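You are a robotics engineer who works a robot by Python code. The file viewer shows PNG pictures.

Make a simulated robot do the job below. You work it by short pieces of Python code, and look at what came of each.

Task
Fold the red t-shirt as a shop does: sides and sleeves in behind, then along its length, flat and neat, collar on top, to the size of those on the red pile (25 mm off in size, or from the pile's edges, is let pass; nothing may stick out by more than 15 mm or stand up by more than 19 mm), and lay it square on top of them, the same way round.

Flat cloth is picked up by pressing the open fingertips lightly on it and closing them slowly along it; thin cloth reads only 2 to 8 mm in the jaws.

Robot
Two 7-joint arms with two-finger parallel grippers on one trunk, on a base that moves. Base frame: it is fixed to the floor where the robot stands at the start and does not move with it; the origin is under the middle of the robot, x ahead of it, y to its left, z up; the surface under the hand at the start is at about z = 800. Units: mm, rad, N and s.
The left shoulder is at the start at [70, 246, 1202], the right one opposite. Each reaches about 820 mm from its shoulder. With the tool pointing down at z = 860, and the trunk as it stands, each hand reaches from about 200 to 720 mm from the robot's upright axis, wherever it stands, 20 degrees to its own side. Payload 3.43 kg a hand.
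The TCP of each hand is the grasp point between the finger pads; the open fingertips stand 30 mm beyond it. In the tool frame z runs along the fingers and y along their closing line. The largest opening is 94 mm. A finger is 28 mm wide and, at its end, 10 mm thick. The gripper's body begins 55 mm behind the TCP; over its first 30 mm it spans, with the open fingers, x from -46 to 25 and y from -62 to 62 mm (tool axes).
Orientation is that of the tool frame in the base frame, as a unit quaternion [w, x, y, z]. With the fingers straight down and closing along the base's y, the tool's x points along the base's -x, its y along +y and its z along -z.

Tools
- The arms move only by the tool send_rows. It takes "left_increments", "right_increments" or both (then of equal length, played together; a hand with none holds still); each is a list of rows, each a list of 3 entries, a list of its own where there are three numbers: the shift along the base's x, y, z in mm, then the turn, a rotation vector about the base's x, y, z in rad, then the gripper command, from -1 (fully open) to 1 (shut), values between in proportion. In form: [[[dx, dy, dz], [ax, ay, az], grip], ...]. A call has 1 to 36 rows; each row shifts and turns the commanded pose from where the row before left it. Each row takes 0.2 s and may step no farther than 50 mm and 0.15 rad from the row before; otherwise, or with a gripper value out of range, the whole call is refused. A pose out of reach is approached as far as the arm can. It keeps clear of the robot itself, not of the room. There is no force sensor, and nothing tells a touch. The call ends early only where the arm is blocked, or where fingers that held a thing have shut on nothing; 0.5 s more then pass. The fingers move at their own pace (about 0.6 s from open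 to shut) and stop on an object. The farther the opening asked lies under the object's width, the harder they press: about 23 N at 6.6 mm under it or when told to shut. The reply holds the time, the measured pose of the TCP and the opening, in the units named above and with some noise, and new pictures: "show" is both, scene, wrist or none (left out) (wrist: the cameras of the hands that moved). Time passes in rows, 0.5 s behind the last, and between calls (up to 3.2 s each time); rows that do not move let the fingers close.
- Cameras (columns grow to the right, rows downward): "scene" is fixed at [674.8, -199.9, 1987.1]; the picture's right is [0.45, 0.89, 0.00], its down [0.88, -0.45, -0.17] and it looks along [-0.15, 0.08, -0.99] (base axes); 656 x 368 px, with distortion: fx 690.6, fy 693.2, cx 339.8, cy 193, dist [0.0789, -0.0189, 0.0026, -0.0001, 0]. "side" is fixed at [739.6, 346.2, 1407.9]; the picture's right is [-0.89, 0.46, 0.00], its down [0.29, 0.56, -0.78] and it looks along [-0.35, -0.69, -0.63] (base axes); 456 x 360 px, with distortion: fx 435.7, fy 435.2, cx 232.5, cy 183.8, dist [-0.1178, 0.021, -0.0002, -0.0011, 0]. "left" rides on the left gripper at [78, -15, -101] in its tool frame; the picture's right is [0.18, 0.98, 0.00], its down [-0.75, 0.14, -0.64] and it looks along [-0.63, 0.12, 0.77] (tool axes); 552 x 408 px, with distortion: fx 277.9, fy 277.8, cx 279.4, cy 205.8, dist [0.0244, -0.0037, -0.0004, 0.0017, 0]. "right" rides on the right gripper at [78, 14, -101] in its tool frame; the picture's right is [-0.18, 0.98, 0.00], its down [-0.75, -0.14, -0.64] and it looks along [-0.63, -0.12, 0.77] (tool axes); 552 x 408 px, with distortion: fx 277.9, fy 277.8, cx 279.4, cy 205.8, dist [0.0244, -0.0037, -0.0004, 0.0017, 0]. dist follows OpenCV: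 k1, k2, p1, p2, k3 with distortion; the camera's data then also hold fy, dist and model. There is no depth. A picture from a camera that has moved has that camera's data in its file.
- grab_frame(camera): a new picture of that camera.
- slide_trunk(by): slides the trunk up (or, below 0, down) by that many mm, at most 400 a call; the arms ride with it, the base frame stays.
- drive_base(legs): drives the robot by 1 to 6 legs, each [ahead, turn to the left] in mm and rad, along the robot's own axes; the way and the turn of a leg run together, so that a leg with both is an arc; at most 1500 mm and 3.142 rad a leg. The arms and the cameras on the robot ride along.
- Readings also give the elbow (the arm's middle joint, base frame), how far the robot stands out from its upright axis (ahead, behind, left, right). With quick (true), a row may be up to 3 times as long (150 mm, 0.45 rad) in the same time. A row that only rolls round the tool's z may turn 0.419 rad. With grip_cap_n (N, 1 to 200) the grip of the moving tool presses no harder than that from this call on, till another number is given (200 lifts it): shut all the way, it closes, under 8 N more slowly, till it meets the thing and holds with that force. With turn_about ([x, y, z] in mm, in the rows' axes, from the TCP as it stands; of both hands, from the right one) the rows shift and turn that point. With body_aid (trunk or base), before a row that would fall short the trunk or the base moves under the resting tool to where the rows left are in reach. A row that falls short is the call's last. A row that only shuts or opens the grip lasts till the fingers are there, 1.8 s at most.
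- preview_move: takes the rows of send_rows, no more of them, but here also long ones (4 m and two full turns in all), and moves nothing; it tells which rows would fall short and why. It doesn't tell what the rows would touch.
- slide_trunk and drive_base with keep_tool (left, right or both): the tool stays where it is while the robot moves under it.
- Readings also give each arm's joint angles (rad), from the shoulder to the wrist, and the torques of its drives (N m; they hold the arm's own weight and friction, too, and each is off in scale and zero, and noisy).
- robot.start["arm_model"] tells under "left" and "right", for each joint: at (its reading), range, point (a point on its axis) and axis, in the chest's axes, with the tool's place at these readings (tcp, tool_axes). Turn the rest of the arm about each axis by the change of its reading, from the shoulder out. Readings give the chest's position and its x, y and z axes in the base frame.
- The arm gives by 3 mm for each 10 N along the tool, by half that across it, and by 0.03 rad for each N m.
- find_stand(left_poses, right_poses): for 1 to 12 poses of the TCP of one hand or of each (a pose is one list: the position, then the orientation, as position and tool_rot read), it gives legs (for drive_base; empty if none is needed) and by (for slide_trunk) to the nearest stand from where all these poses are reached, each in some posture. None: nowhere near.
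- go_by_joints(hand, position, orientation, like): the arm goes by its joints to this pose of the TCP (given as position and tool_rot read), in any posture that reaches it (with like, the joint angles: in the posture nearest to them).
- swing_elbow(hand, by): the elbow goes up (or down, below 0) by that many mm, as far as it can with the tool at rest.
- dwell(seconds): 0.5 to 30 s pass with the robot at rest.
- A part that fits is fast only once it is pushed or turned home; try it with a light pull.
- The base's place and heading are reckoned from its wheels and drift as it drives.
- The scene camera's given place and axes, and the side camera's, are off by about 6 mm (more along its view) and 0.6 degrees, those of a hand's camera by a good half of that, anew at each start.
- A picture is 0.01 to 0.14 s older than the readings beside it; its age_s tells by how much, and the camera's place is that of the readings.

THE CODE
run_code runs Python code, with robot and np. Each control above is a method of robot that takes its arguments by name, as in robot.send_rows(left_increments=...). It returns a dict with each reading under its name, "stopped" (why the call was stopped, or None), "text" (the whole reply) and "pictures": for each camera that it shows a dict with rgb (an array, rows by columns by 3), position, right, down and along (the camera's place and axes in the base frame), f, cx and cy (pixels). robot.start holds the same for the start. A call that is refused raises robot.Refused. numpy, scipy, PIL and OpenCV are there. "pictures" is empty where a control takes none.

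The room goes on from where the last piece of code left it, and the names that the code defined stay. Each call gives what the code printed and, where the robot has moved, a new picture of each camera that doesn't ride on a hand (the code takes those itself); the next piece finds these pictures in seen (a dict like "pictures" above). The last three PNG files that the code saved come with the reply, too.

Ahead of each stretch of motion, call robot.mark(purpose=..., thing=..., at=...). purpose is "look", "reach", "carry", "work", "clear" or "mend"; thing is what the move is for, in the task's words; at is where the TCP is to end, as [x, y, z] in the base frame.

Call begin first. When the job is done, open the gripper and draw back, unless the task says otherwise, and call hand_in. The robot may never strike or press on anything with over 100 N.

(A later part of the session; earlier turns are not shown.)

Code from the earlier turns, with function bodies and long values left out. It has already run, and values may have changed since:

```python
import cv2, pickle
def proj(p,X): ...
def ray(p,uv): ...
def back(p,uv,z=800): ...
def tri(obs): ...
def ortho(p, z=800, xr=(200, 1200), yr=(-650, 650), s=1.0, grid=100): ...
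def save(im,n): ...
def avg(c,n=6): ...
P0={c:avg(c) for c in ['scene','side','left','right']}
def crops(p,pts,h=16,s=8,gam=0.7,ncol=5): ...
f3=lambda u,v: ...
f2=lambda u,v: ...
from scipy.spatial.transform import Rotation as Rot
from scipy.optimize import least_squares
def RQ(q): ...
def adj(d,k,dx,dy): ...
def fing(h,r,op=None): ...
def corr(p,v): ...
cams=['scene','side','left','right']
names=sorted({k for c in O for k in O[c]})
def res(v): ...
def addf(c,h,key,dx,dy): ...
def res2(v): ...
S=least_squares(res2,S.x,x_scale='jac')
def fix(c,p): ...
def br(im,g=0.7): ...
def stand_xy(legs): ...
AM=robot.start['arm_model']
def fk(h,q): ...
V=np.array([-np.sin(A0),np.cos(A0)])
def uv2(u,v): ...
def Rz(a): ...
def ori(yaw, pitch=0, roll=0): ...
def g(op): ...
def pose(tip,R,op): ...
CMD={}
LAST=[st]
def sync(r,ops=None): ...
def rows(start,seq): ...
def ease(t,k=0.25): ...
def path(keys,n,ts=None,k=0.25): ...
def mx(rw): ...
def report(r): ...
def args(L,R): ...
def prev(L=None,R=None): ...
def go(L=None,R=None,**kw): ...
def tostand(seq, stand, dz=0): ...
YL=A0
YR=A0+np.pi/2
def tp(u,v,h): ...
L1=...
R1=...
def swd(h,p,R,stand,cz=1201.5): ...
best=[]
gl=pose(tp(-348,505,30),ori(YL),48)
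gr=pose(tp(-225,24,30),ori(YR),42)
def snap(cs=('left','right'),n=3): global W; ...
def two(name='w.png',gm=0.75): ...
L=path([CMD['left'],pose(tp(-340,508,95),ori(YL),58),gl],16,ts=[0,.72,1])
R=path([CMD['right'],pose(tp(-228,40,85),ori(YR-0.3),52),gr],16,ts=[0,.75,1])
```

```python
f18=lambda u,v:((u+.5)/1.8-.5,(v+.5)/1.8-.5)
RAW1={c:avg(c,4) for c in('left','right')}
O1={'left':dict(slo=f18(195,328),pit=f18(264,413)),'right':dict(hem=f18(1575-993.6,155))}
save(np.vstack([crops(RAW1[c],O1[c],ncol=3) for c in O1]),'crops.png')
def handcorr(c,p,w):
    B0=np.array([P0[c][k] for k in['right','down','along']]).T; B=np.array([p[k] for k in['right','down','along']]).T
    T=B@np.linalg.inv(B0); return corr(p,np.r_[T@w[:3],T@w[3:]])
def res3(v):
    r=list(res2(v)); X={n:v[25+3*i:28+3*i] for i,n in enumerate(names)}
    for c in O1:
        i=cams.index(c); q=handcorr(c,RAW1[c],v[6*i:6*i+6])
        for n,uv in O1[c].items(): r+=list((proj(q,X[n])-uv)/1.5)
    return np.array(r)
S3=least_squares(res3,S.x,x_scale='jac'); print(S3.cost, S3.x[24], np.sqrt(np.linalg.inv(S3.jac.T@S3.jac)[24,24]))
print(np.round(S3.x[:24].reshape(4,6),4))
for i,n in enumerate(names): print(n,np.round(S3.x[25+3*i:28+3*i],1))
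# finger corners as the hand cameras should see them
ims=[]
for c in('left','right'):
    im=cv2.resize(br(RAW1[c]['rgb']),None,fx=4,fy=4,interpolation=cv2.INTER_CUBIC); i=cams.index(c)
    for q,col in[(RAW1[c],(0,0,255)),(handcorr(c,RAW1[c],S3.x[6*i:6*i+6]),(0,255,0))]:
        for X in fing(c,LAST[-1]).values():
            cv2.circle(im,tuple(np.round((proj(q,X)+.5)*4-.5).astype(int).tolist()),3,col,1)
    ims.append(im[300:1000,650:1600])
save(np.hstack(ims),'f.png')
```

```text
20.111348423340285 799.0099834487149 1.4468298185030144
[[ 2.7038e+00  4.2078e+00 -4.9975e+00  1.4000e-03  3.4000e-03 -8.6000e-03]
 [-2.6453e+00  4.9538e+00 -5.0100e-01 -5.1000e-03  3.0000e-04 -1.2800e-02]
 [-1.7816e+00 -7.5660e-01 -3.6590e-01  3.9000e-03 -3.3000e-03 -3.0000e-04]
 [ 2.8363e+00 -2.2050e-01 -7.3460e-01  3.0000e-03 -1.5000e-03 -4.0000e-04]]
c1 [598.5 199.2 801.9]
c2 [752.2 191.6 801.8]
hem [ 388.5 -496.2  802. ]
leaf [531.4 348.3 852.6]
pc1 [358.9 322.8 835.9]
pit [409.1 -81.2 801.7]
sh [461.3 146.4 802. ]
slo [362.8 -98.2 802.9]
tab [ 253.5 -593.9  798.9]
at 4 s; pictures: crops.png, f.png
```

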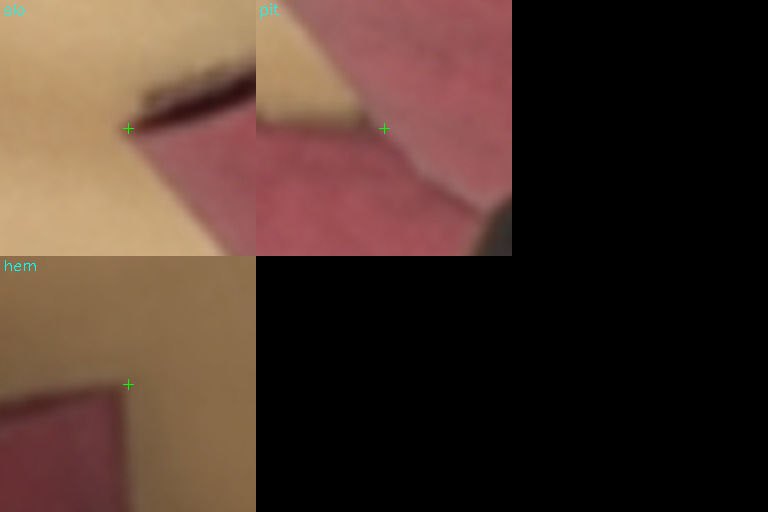

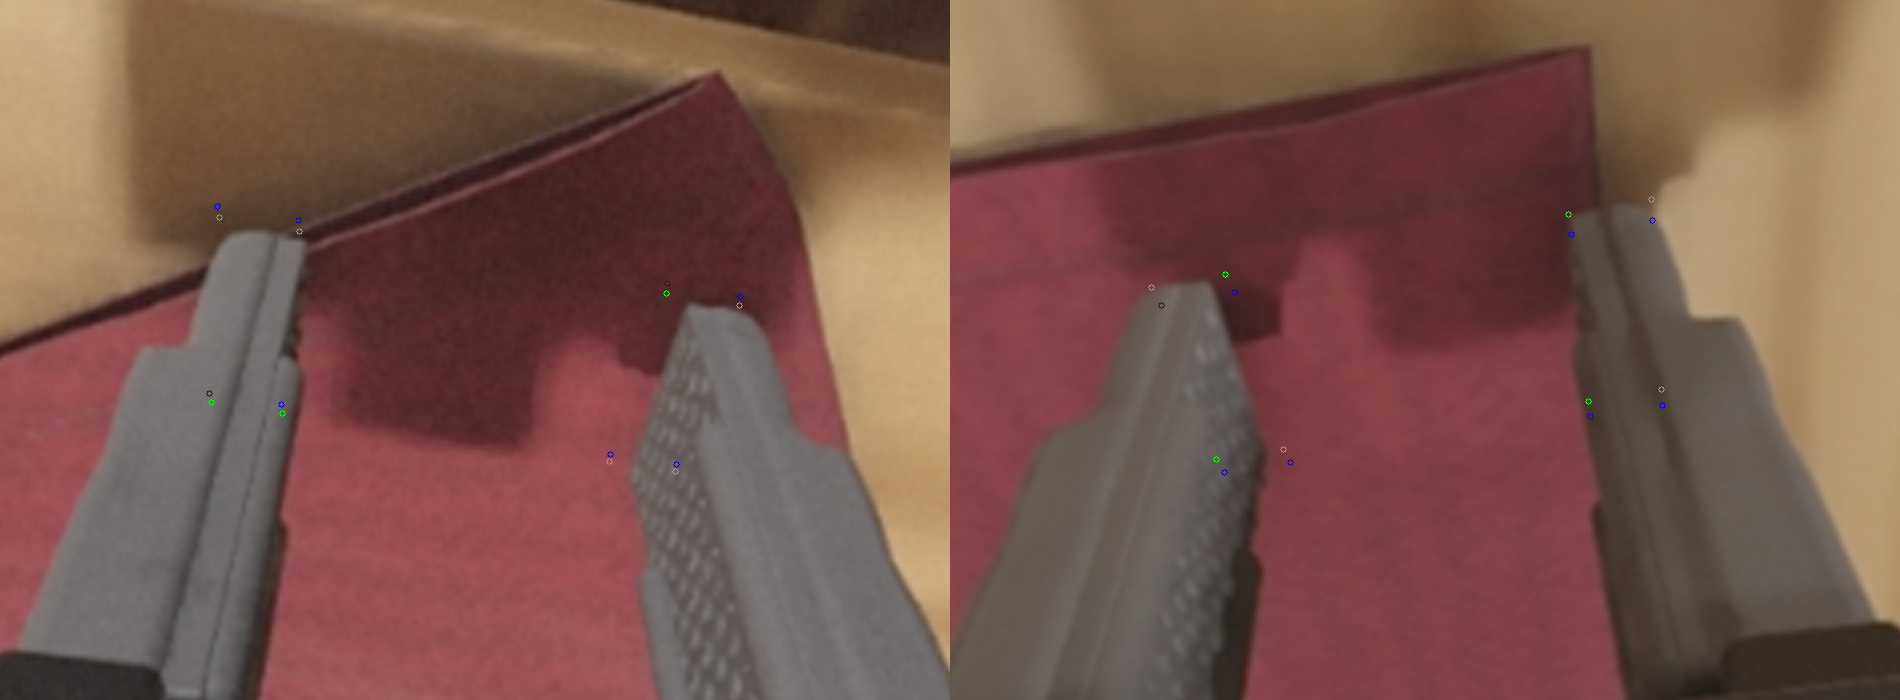

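```python
CV={c:S3.x[6*i:6*i+6].copy() for i,c in enumerate(cams)}
def foot(im,ps,xr,yr,s,col=(0,255,0)):
    p,R,op=ps
    for sy in(-1,1):
        c=[p+R.apply([sx*14,sy*(op/2+o),30]) for sx,o in[(-1,0),(1,0),(1,10),(-1,10)]]
        cv2.polylines(im,[np.array([[(yr[1]-q[1])*s,(xr[1]-q[0])*s] for q in c]).round().astype(np.int32)],True,col,1)
    return im
def near(c,p,ps,z=803,hw=90,s=4):
    t=ps[0]+ps[1].apply([0,0,30]); xr=(int(t[0])-hw,int(t[0])+hw); yr=(int(t[1])-hw,int(t[1])+hw)
    return foot(br(ortho(p,z,xr,yr,s,20)),ps,xr,yr,s)
gl=pose(tp(-346,506,0),ori(YL),48); gr=pose(tp(-223,22,0),ori(YR),44)
save(np.hstack([near('left',fix('left',RAW1['left']),gl),near('right',fix('right',RAW1['right']),gr)]),'n.png')
robot.mark(purpose='reach',thing='red t-shirt: near sleeve and near hem corner',at=gl[0].tolist())
r=go(path([CMD['left'],gl],5),path([CMD['right'],gr],5))
snap(); two()
```

```text
t 5.8 stopped None base [0.6, 3.0, -0.0] chest [-1.4, 0.7, 1202.7]
left [320.1, 14.0, 832.0] err [-0.3 -0.3  3. ] roterr [-0.002 -0.006 -0.001] open 47.9 q [2.087, -0.211, 0.62, 2.011, -1.196, -0.52, 1.881] tau [8.37, 3.63, 2.65, -0.72, 0.0, -0.03, 0.08] elb [325.0, 169.0, 1320.0]
right [419.7, -474.9, 832.1] err [-0.6  0.1  3.1] roterr [-0.    -0.003  0.002] open 43.9 q [2.244, 0.75, -0.161, 1.707, -0.579, -0.538, -1.442] tau [9.38, -6.08, 2.0, -2.02, 0.07, 0.22, 0.07] elb [251.0, -447.0, 1310.0]
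at 6 s; pictures: scene, side, n.png, w.png
```

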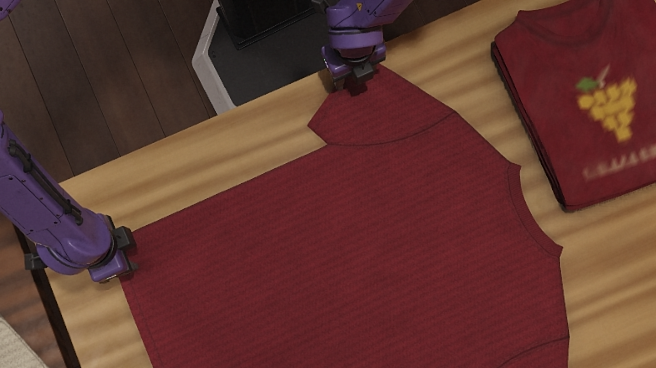

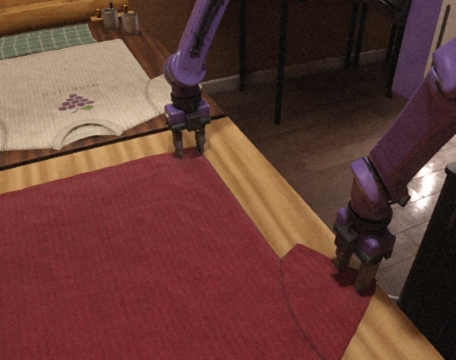

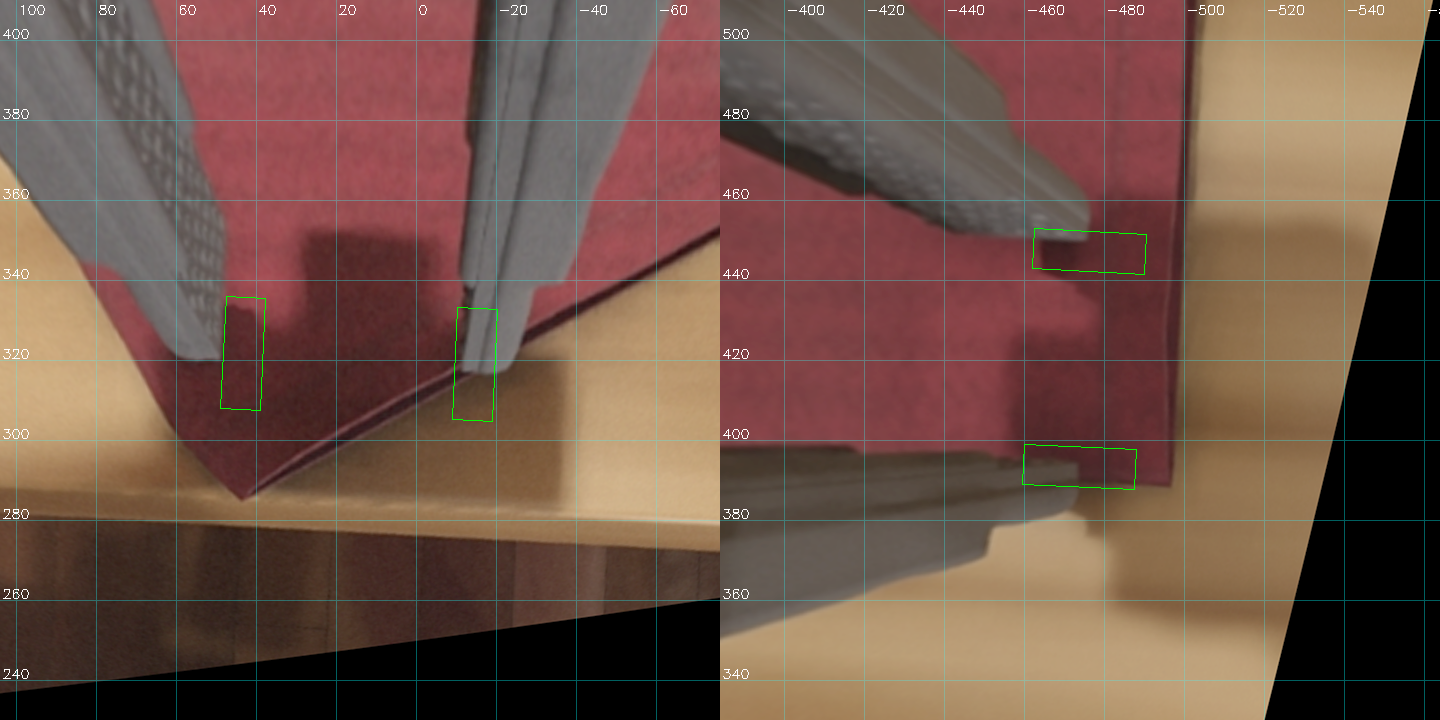

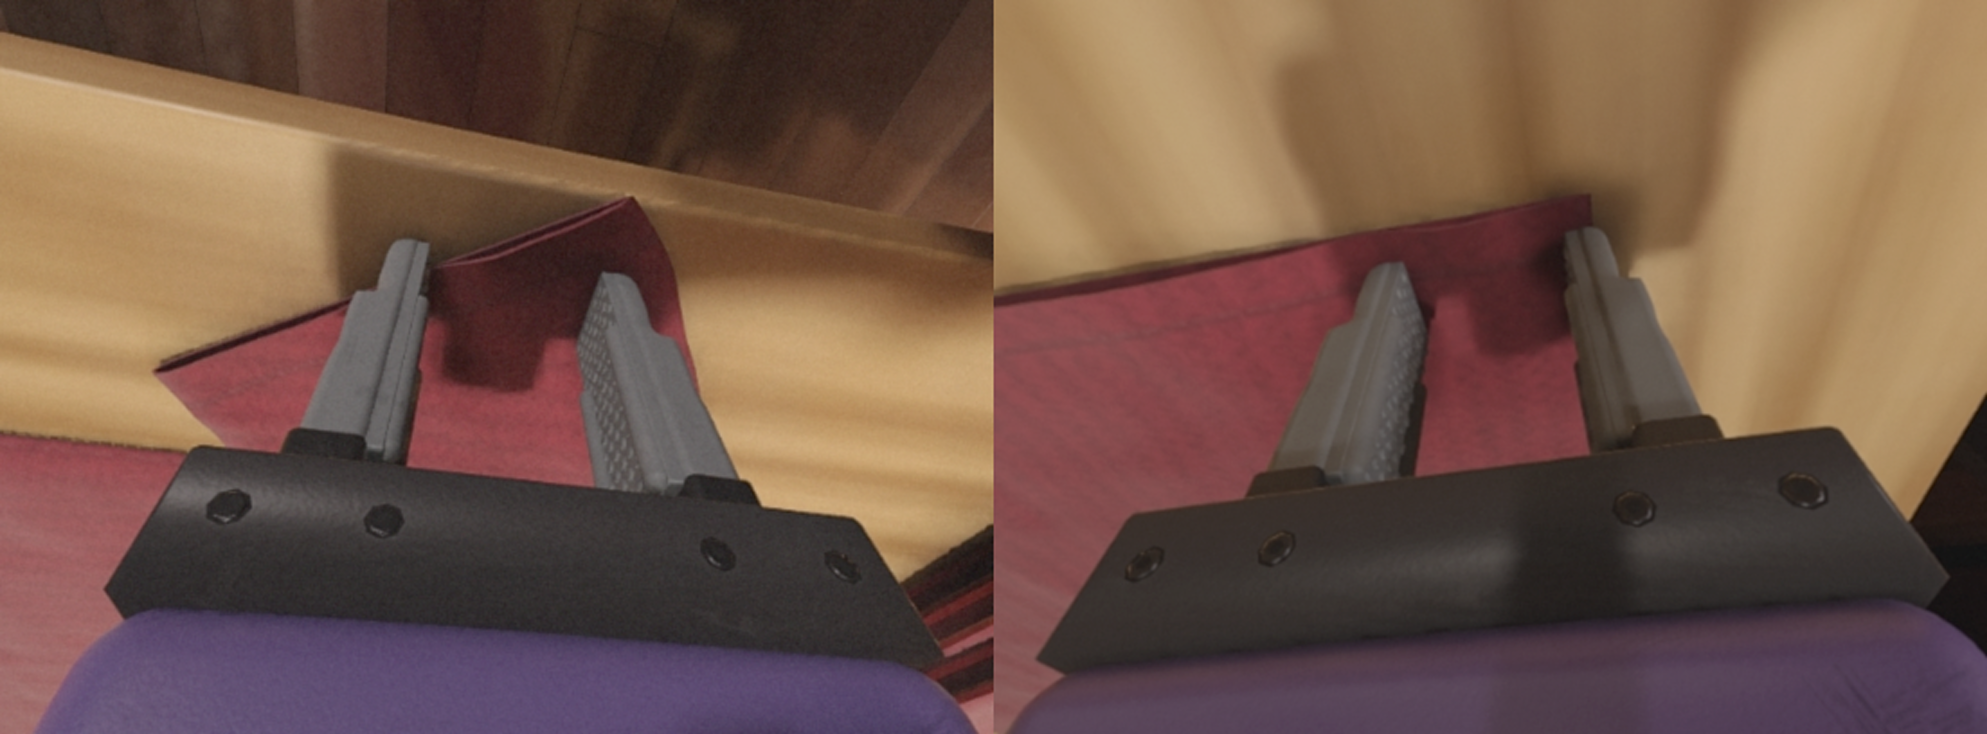

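```python
n=8
L=[pose(tp(-346+12*(i+1)/n,506,0.5),ori(YL),48*(1-(i+1)/n)) for i in range(n)]
R=[pose(tp(-223+20*(i+1)/n,22,0.5),ori(YR),44*(1-(i+1)/n)) for i in range(n)]
L.append(L[-1]);R.append(R[-1])
robot.mark(purpose='work',thing='red t-shirt: pinch the near side',at=L[-1][0].tolist())
r=go(L,R)
snap(); two()
```

```text
t 8.0 stopped None base [0.6, 3.0, -0.0] chest [-1.6, 0.3, 1202.4]
left [330.3, 13.3, 832.1] err [-2.1 -0.5  2.6] roterr [-0.    -0.002 -0.001] open 4.0 q [2.066, -0.183, 0.621, 1.979, -1.155, -0.552, 1.827] tau [10.1, 3.72, 1.91, -1.85, -0.22, -0.02, 0.06] elb [329.0, 176.0, 1315.0]
right [439.0, -475.6, 832.4] err [-1.3  0.3  2.9] roterr [ 0.001 -0.001  0.002] open 5.9 q [2.199, 0.75, -0.099, 1.634, -0.543, -0.595, -1.44] tau [11.07, -5.94, 2.62, -3.54, 0.05, 0.26, 0.06] elb [257.0, -446.0, 1302.0]
at 8 s; pictures: scene, side, w.png
```

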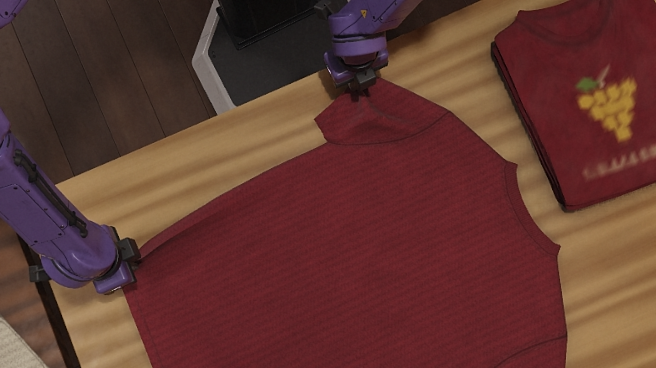

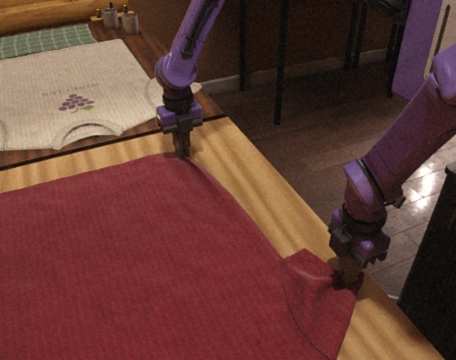

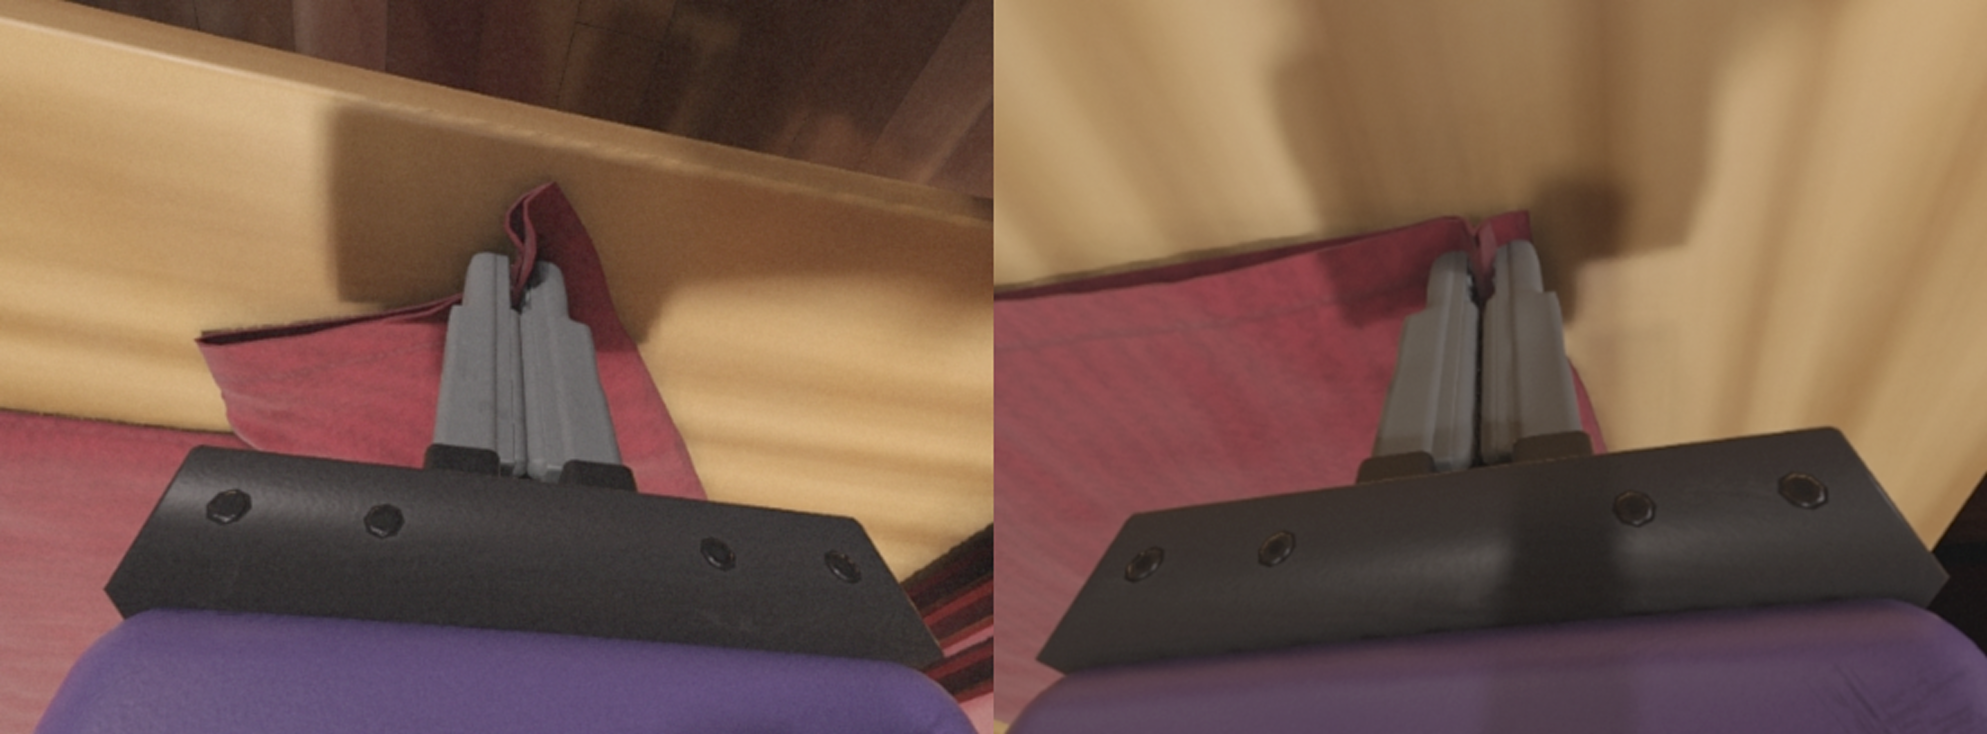

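```python
L=path([CMD['left'],pose(tp(-315,505,40),ori(YL),0),pose(tp(-240,503,115),ori(YL),0),pose(tp(-150,503,172),ori(YL),0)],10,ts=[0,.2,.6,1])
R=path([CMD['right'],pose(tp(-201,22,10),ori(YR),0),pose(tp(-185,22,30),ori(YR),0),pose(tp(-150,22,50),ori(YR),0)],10,ts=[0,.2,.6,1])
prev(L,R)
robot.mark(purpose='work',thing='red t-shirt: fold the near side and sleeve in',at=L[-1][0].tolist())
r=go(L,R)
snap(('left','right','scene','side')); two()
def fixed(name='fx.png',gm=0.75):
    a=cv2.resize(br(W['scene']['rgb'],gm),None,fx=1.9,fy=1.9,interpolation=cv2.INTER_CUBIC); b=cv2.resize(br(W['side']['rgb'],gm),(int(456*a.shape[0]/360),a.shape[0]),interpolation=cv2.INTER_CUBIC)
    save(np.hstack([a,b]),name)
fixed()
```

```text
{'left_increments': (np.float64(37.1), np.float64(0.0)), 'right_increments': (np.float64(13.4), np.float64(0.0))} every row is in reach
t 10.5 stopped None base [0.6, 3.0, -0.0] chest [0.4, -0.1, 1201.0]
left [516.0, 1.6, 1000.5] err [-0.  -0.4 -0.5] roterr [ 0.002 -0.    -0.003] open 4.0 q [2.086, 0.08, 0.876, 1.443, -0.538, -1.29, 1.314] tau [14.88, 3.23, 6.08, -5.01, -0.03, -0.09, 0.03] elb [332.0, 247.0, 1328.0]
right [492.8, -478.2, 878.8] err [-0.4  0.2 -0.2] roterr [ 0.004 -0.002  0.002] open 4.6 q [2.222, 0.719, -0.017, 1.491, -0.421, -0.813, -1.419] tau [12.95, -6.83, 3.45, -4.91, 0.09, -0.07, 0.04] elb [261.0, -437.0, 1309.0]
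at 11 s; pictures: scene, side, w.png
```

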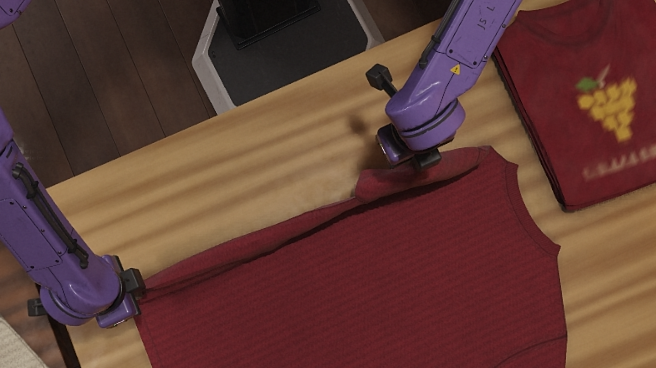

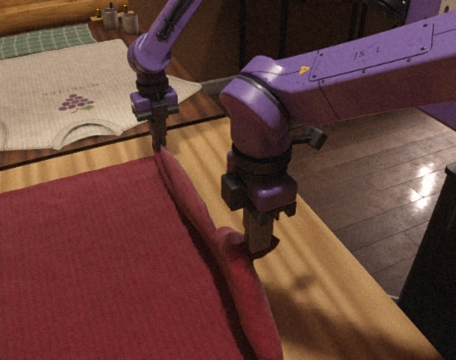

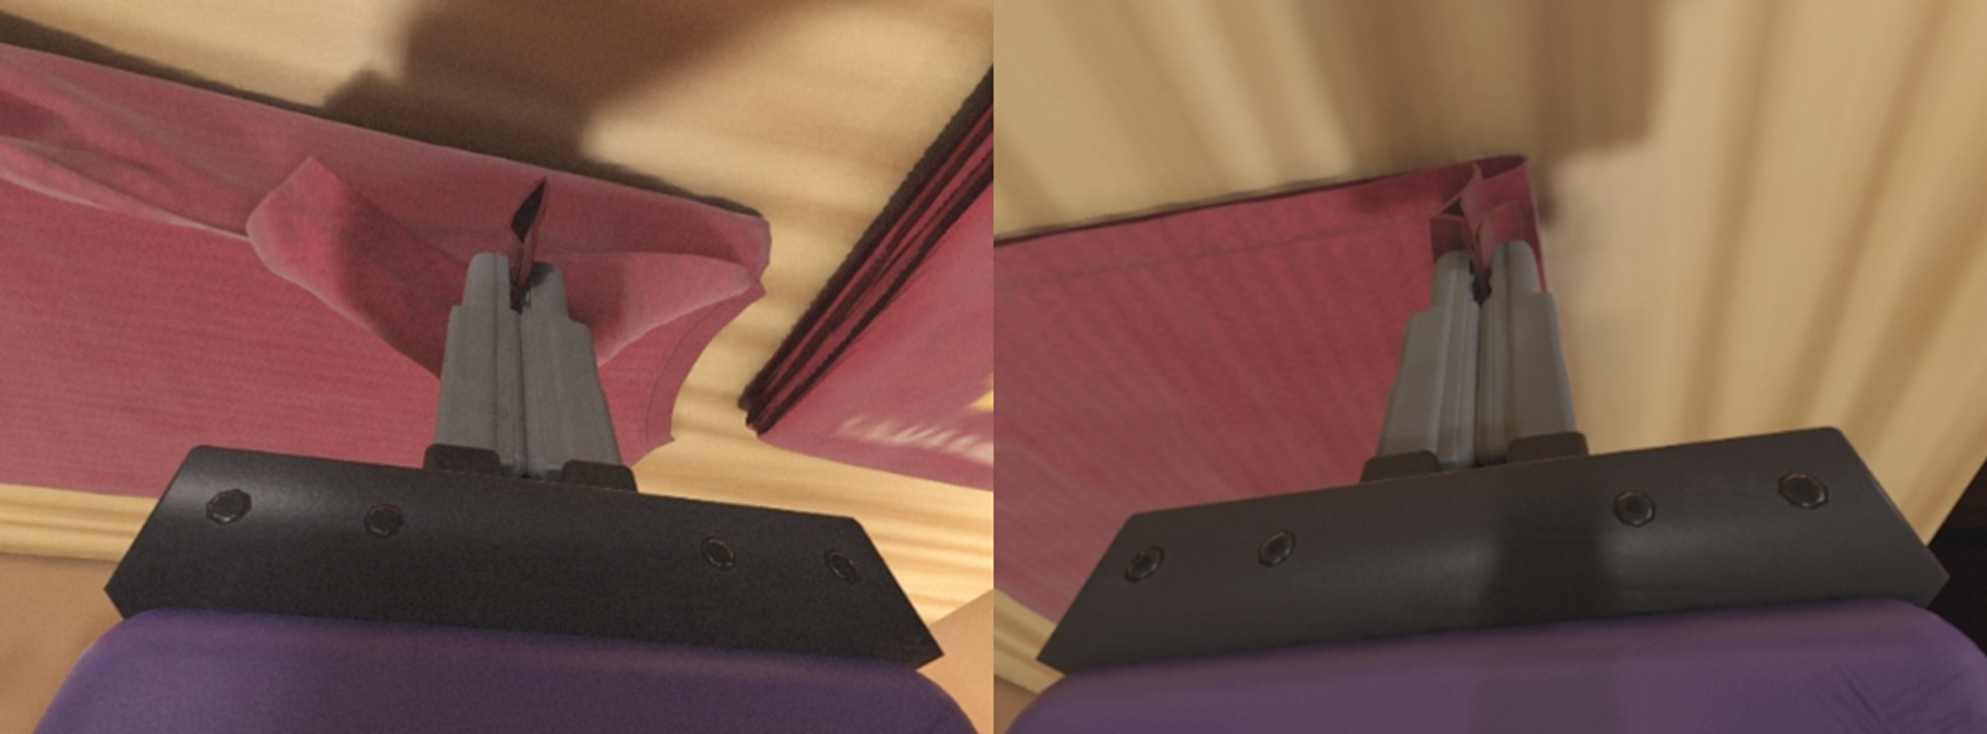

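```python
def uvlines(im,xr,yr,s,us=(-140,0,140),vs=(0,352,705),col=(0,255,0)):
    px=lambda q:(int(round((yr[1]-q[1])*s)),int(round((xr[1]-q[0])*s)))
    ov=im.copy()
    for u in us: cv2.line(ov,px(uv2(u,-40)),px(uv2(u,740)),col,1)
    for v in vs: cv2.line(ov,px(uv2(-200,v)),px(uv2(200,v)),col,1)
    return cv2.addWeighted(im,.4,ov,.6,0)
def top(c,z=803,xr=(280,950),yr=(-600,300),s=1.8,**k): return uvlines(br(ortho(W[c],z,xr,yr,s,50)),xr,yr,s,**k)
save(top('scene'),'t.png')
save(br(ortho(W['left'],800,(400,1200),(-600,800),1.1)),'l.png')
save(cv2.resize(br(W['side']['rgb']),None,fx=3,fy=3,interpolation=cv2.INTER_CUBIC),'side3.png')
```

```text
at 11 s; pictures: t.png, l.png, side3.png
```

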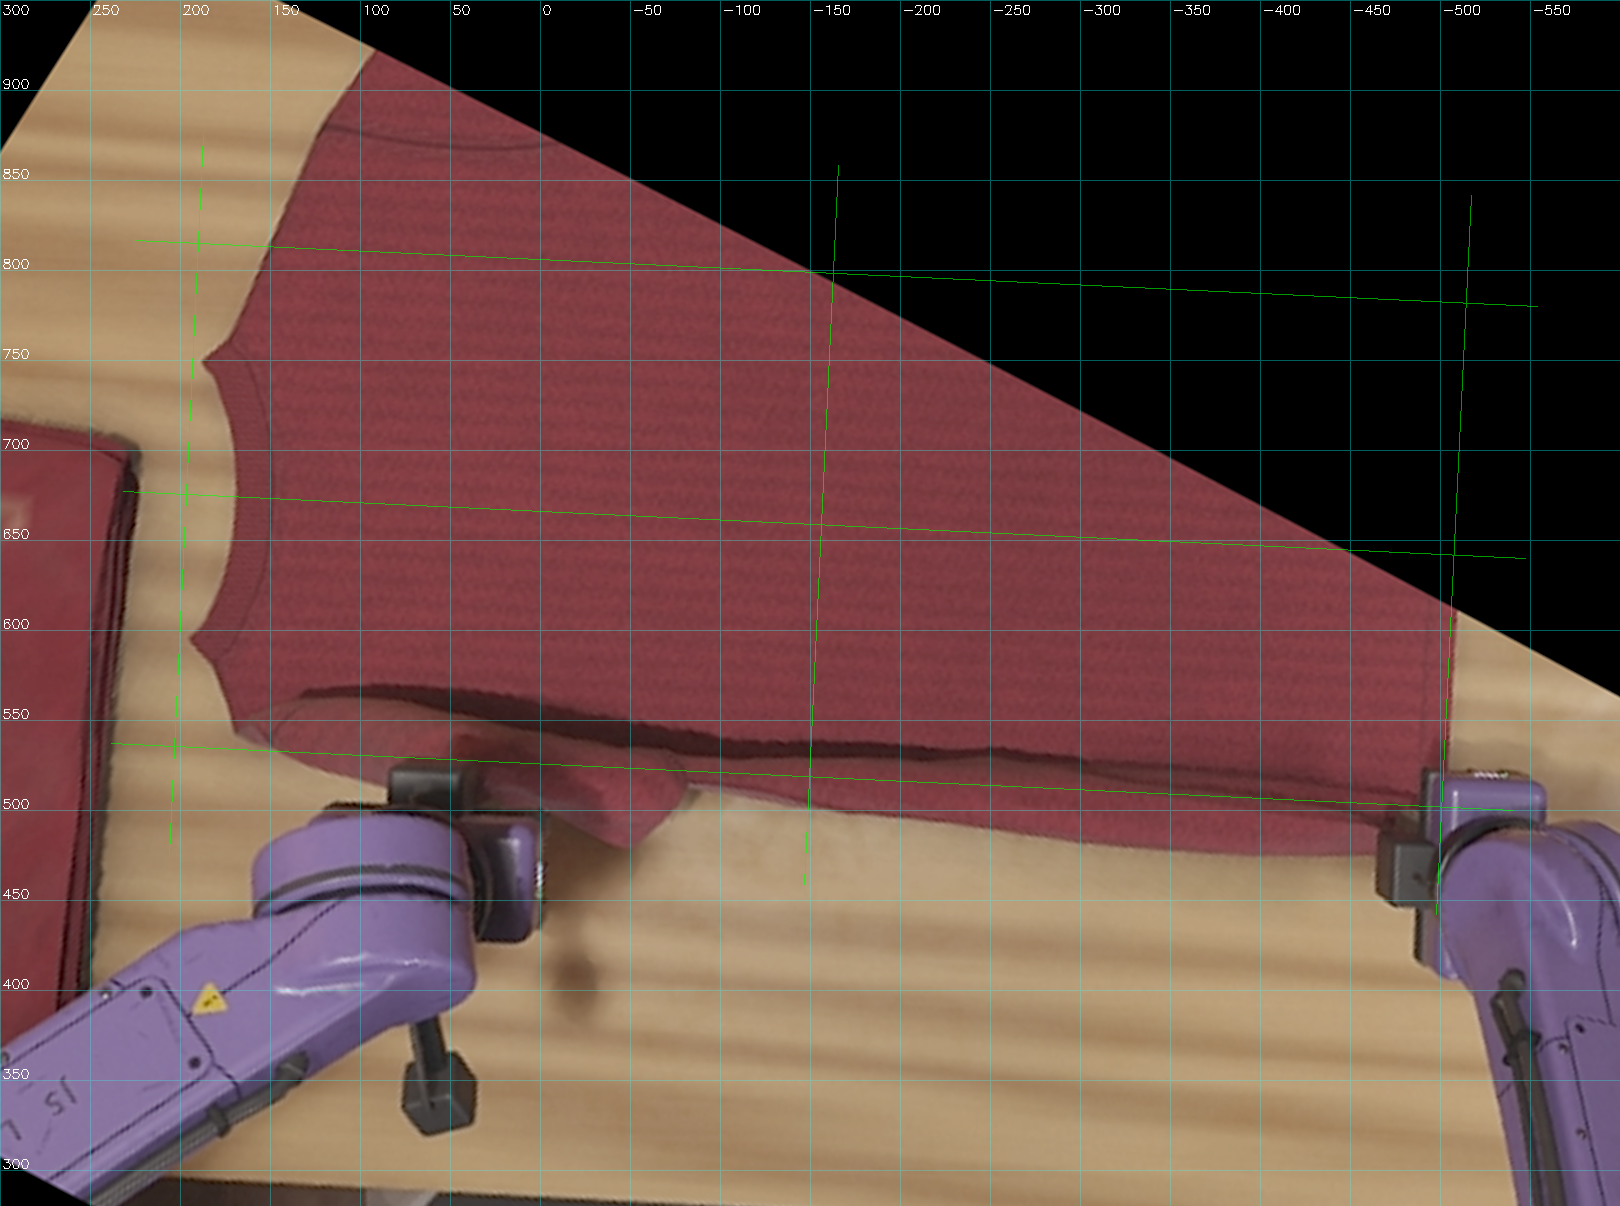

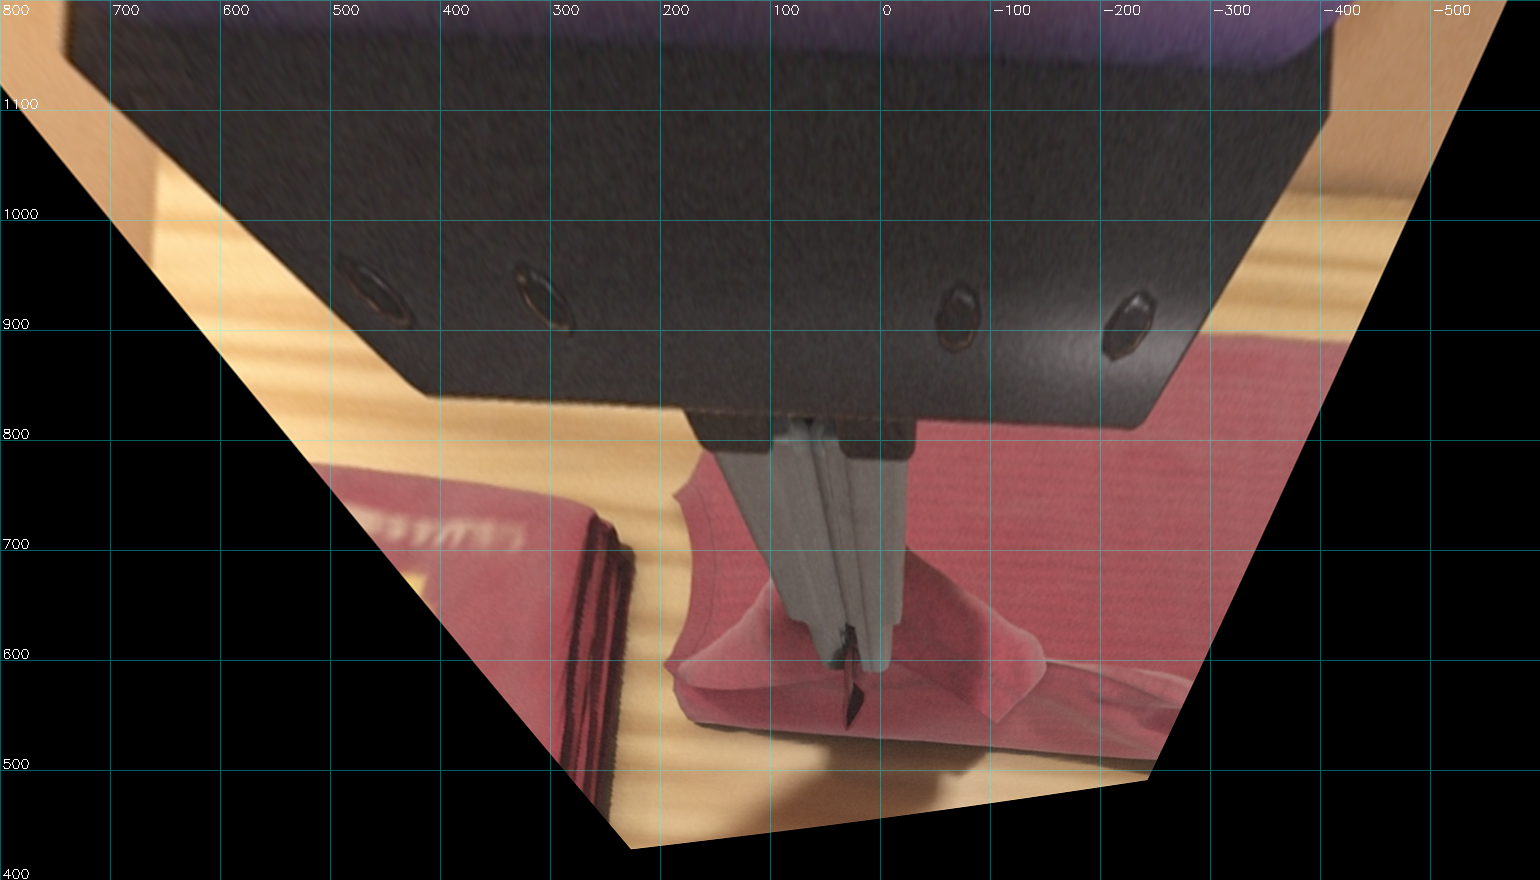

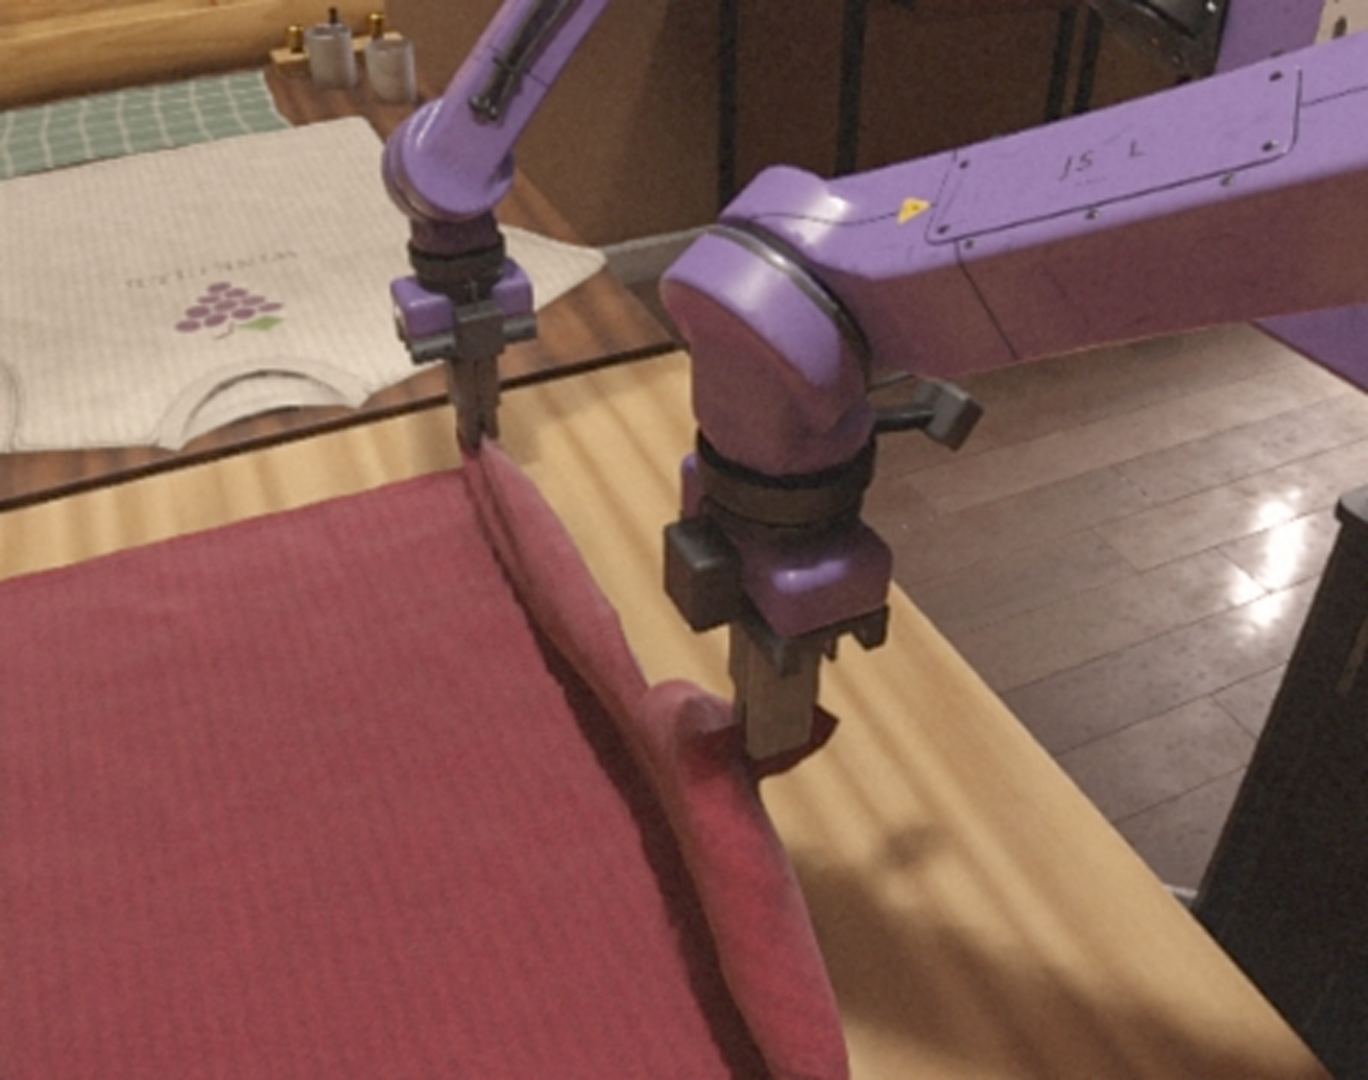

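```python
def oriX(t):  # closing across the shirt; t>0: fingers lean toward +u
    return Rot.from_rotvec(np.r_[-t*V,0])*ori(YR)
print(oriX(0.5).apply([0,0,1]),ori(YL,0.5).apply([0,0,1]))
Lm=pose(tp(-100,503,142),ori(YL,-0.15),0); Rm=pose(tp(-122,22,38),oriX(-0.2),0)
Le=pose(tp(35,503,15),ori(YL,-0.8),0); Re=pose(tp(-85,22,12),oriX(-0.7),0)
S2=(284,-18,-0.15)
prev([Lm],[Rm])
L2=[Lm,Le,pose(tp(340,500,60),ori(YL,0.5),48),pose(tp(340,500,0),ori(YL,0.5),48),pose(tp(140,500,190),ori(YL,0.7),0),pose(tp(-45,500,15),ori(YL,0.75),0)]
R2=[Rm,Re,pose(tp(240,40,60),ori(YL,0.2),48),pose(tp(240,40,0),ori(YL,0.2),48),pose(tp(140,40,90),ori(YL,0.5),0),pose(tp(55,40,15),ori(YL,0.75),0)]
prev(tostand(L2,S2),tostand(R2,S2))
```

```text
[ 0.47888706 -0.02271626 -0.87758256] [ 0.47888706 -0.02271626 -0.87758256]
{'left_increments': (np.float64(62.4), np.float64(0.15)), 'right_increments': (np.float64(36.2), np.float64(0.2))} every row is in reach
{'left_increments': (np.float64(277.2), np.float64(1.3)), 'right_increments': (np.float64(305.2), np.float64(1.761))} every row is in reach
at 11 s; pictures: scene, side
```

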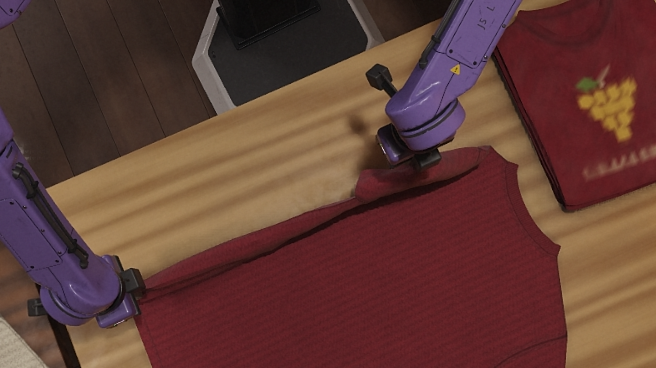

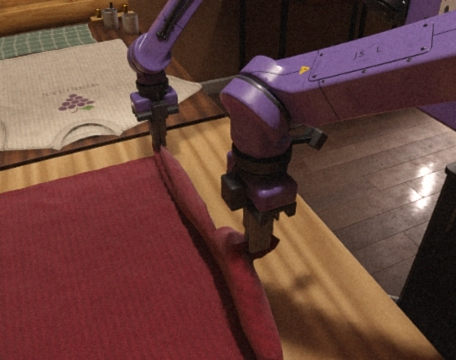

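```python
robot.mark(purpose='work',thing='red t-shirt: fold the near side and sleeve in',at=Le[0].tolist())
r=go(path([CMD['left'],Lm],3),path([CMD['right'],Rm],3))
r=robot.drive_base(legs=[[285,-0.15]],keep_tool='both'); LAST.append(r); report(r); print(r['text'][:300])
snap(('left','right','scene','side')); two(); save(top('scene'),'t.png')
```

```text
t 12.4 stopped None base [0.6, 3.0, -0.0] chest [-0.3, -0.2, 1201.0]
left [570.2, -0.4, 970.5] err [-0.2  0.1 -0.2] roterr [ 0.002 -0.004 -0.001] open 4.0 q [1.833, -0.066, 0.878, 0.925, -0.326, -1.585, 1.162] tau [17.03, 2.08, 4.75, -4.83, 0.03, 0.02, 0.02] elb [352.0, 204.0, 1257.0]
right [526.6, -480.1, 866.6] err [-0.5 -0.1  0.2] roterr [ 0.001 -0.002  0.003] open 4.6 q [1.911, 0.62, 0.162, 1.072, -0.171, -1.234, -1.381] tau [15.55, -3.75, 2.59, -5.97, 0.07, -0.25, 0.02] elb [305.0, -411.0, 1253.0]
t 19.4 stopped None base [283.2, -17.7, -0.143] chest [281.3, -20.1, 1201.9]
left [567.9, 1.5, 970.5] err [-2.5  2.  -0.2] roterr [ 0.     0.    -0.003] open 4.0 q [2.389, 0.265, 0.796, 2.335, -0.71, -0.867, 1.726] tau [9.63, 2.31, 4.5, -2.68, 0.14, 0.01, 0.05] elb [602.0, 238.0, 1396.0]
right [524.9, -478.1, 866.4] err [-2.2  1.9 -0. ] roterr [ 0.004 -0.002  0.   ] open 4.6 q [2.48, 0.588, -0.346, 2.135, -0.686, -0.538, -1.368] tau [9.48, -7.18, 1.23, -1.53, -0.01, -0.12, 0.06] elb [454.0, -466.0, 1370.0]
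clock: 19.4
left_position: [567.9, 1.5, 970.5]
left_tool_rot: [-0.075, 0.025, 0.997, 0.002]
left_opening: 4.0
left_joint angles: [2.389, 0.265, 0.796, 2.335, -0.71, -0.867, 1.726]
left_joint torques: [9.63, 2.31, 4.5, -2.68, 0.14, 0.01, 0.05]
left_elbow: [602.0, 238.0, 1396.0]
right_position: [524.9
at 19 s; pictures: scene, side, w.png, t.png
```

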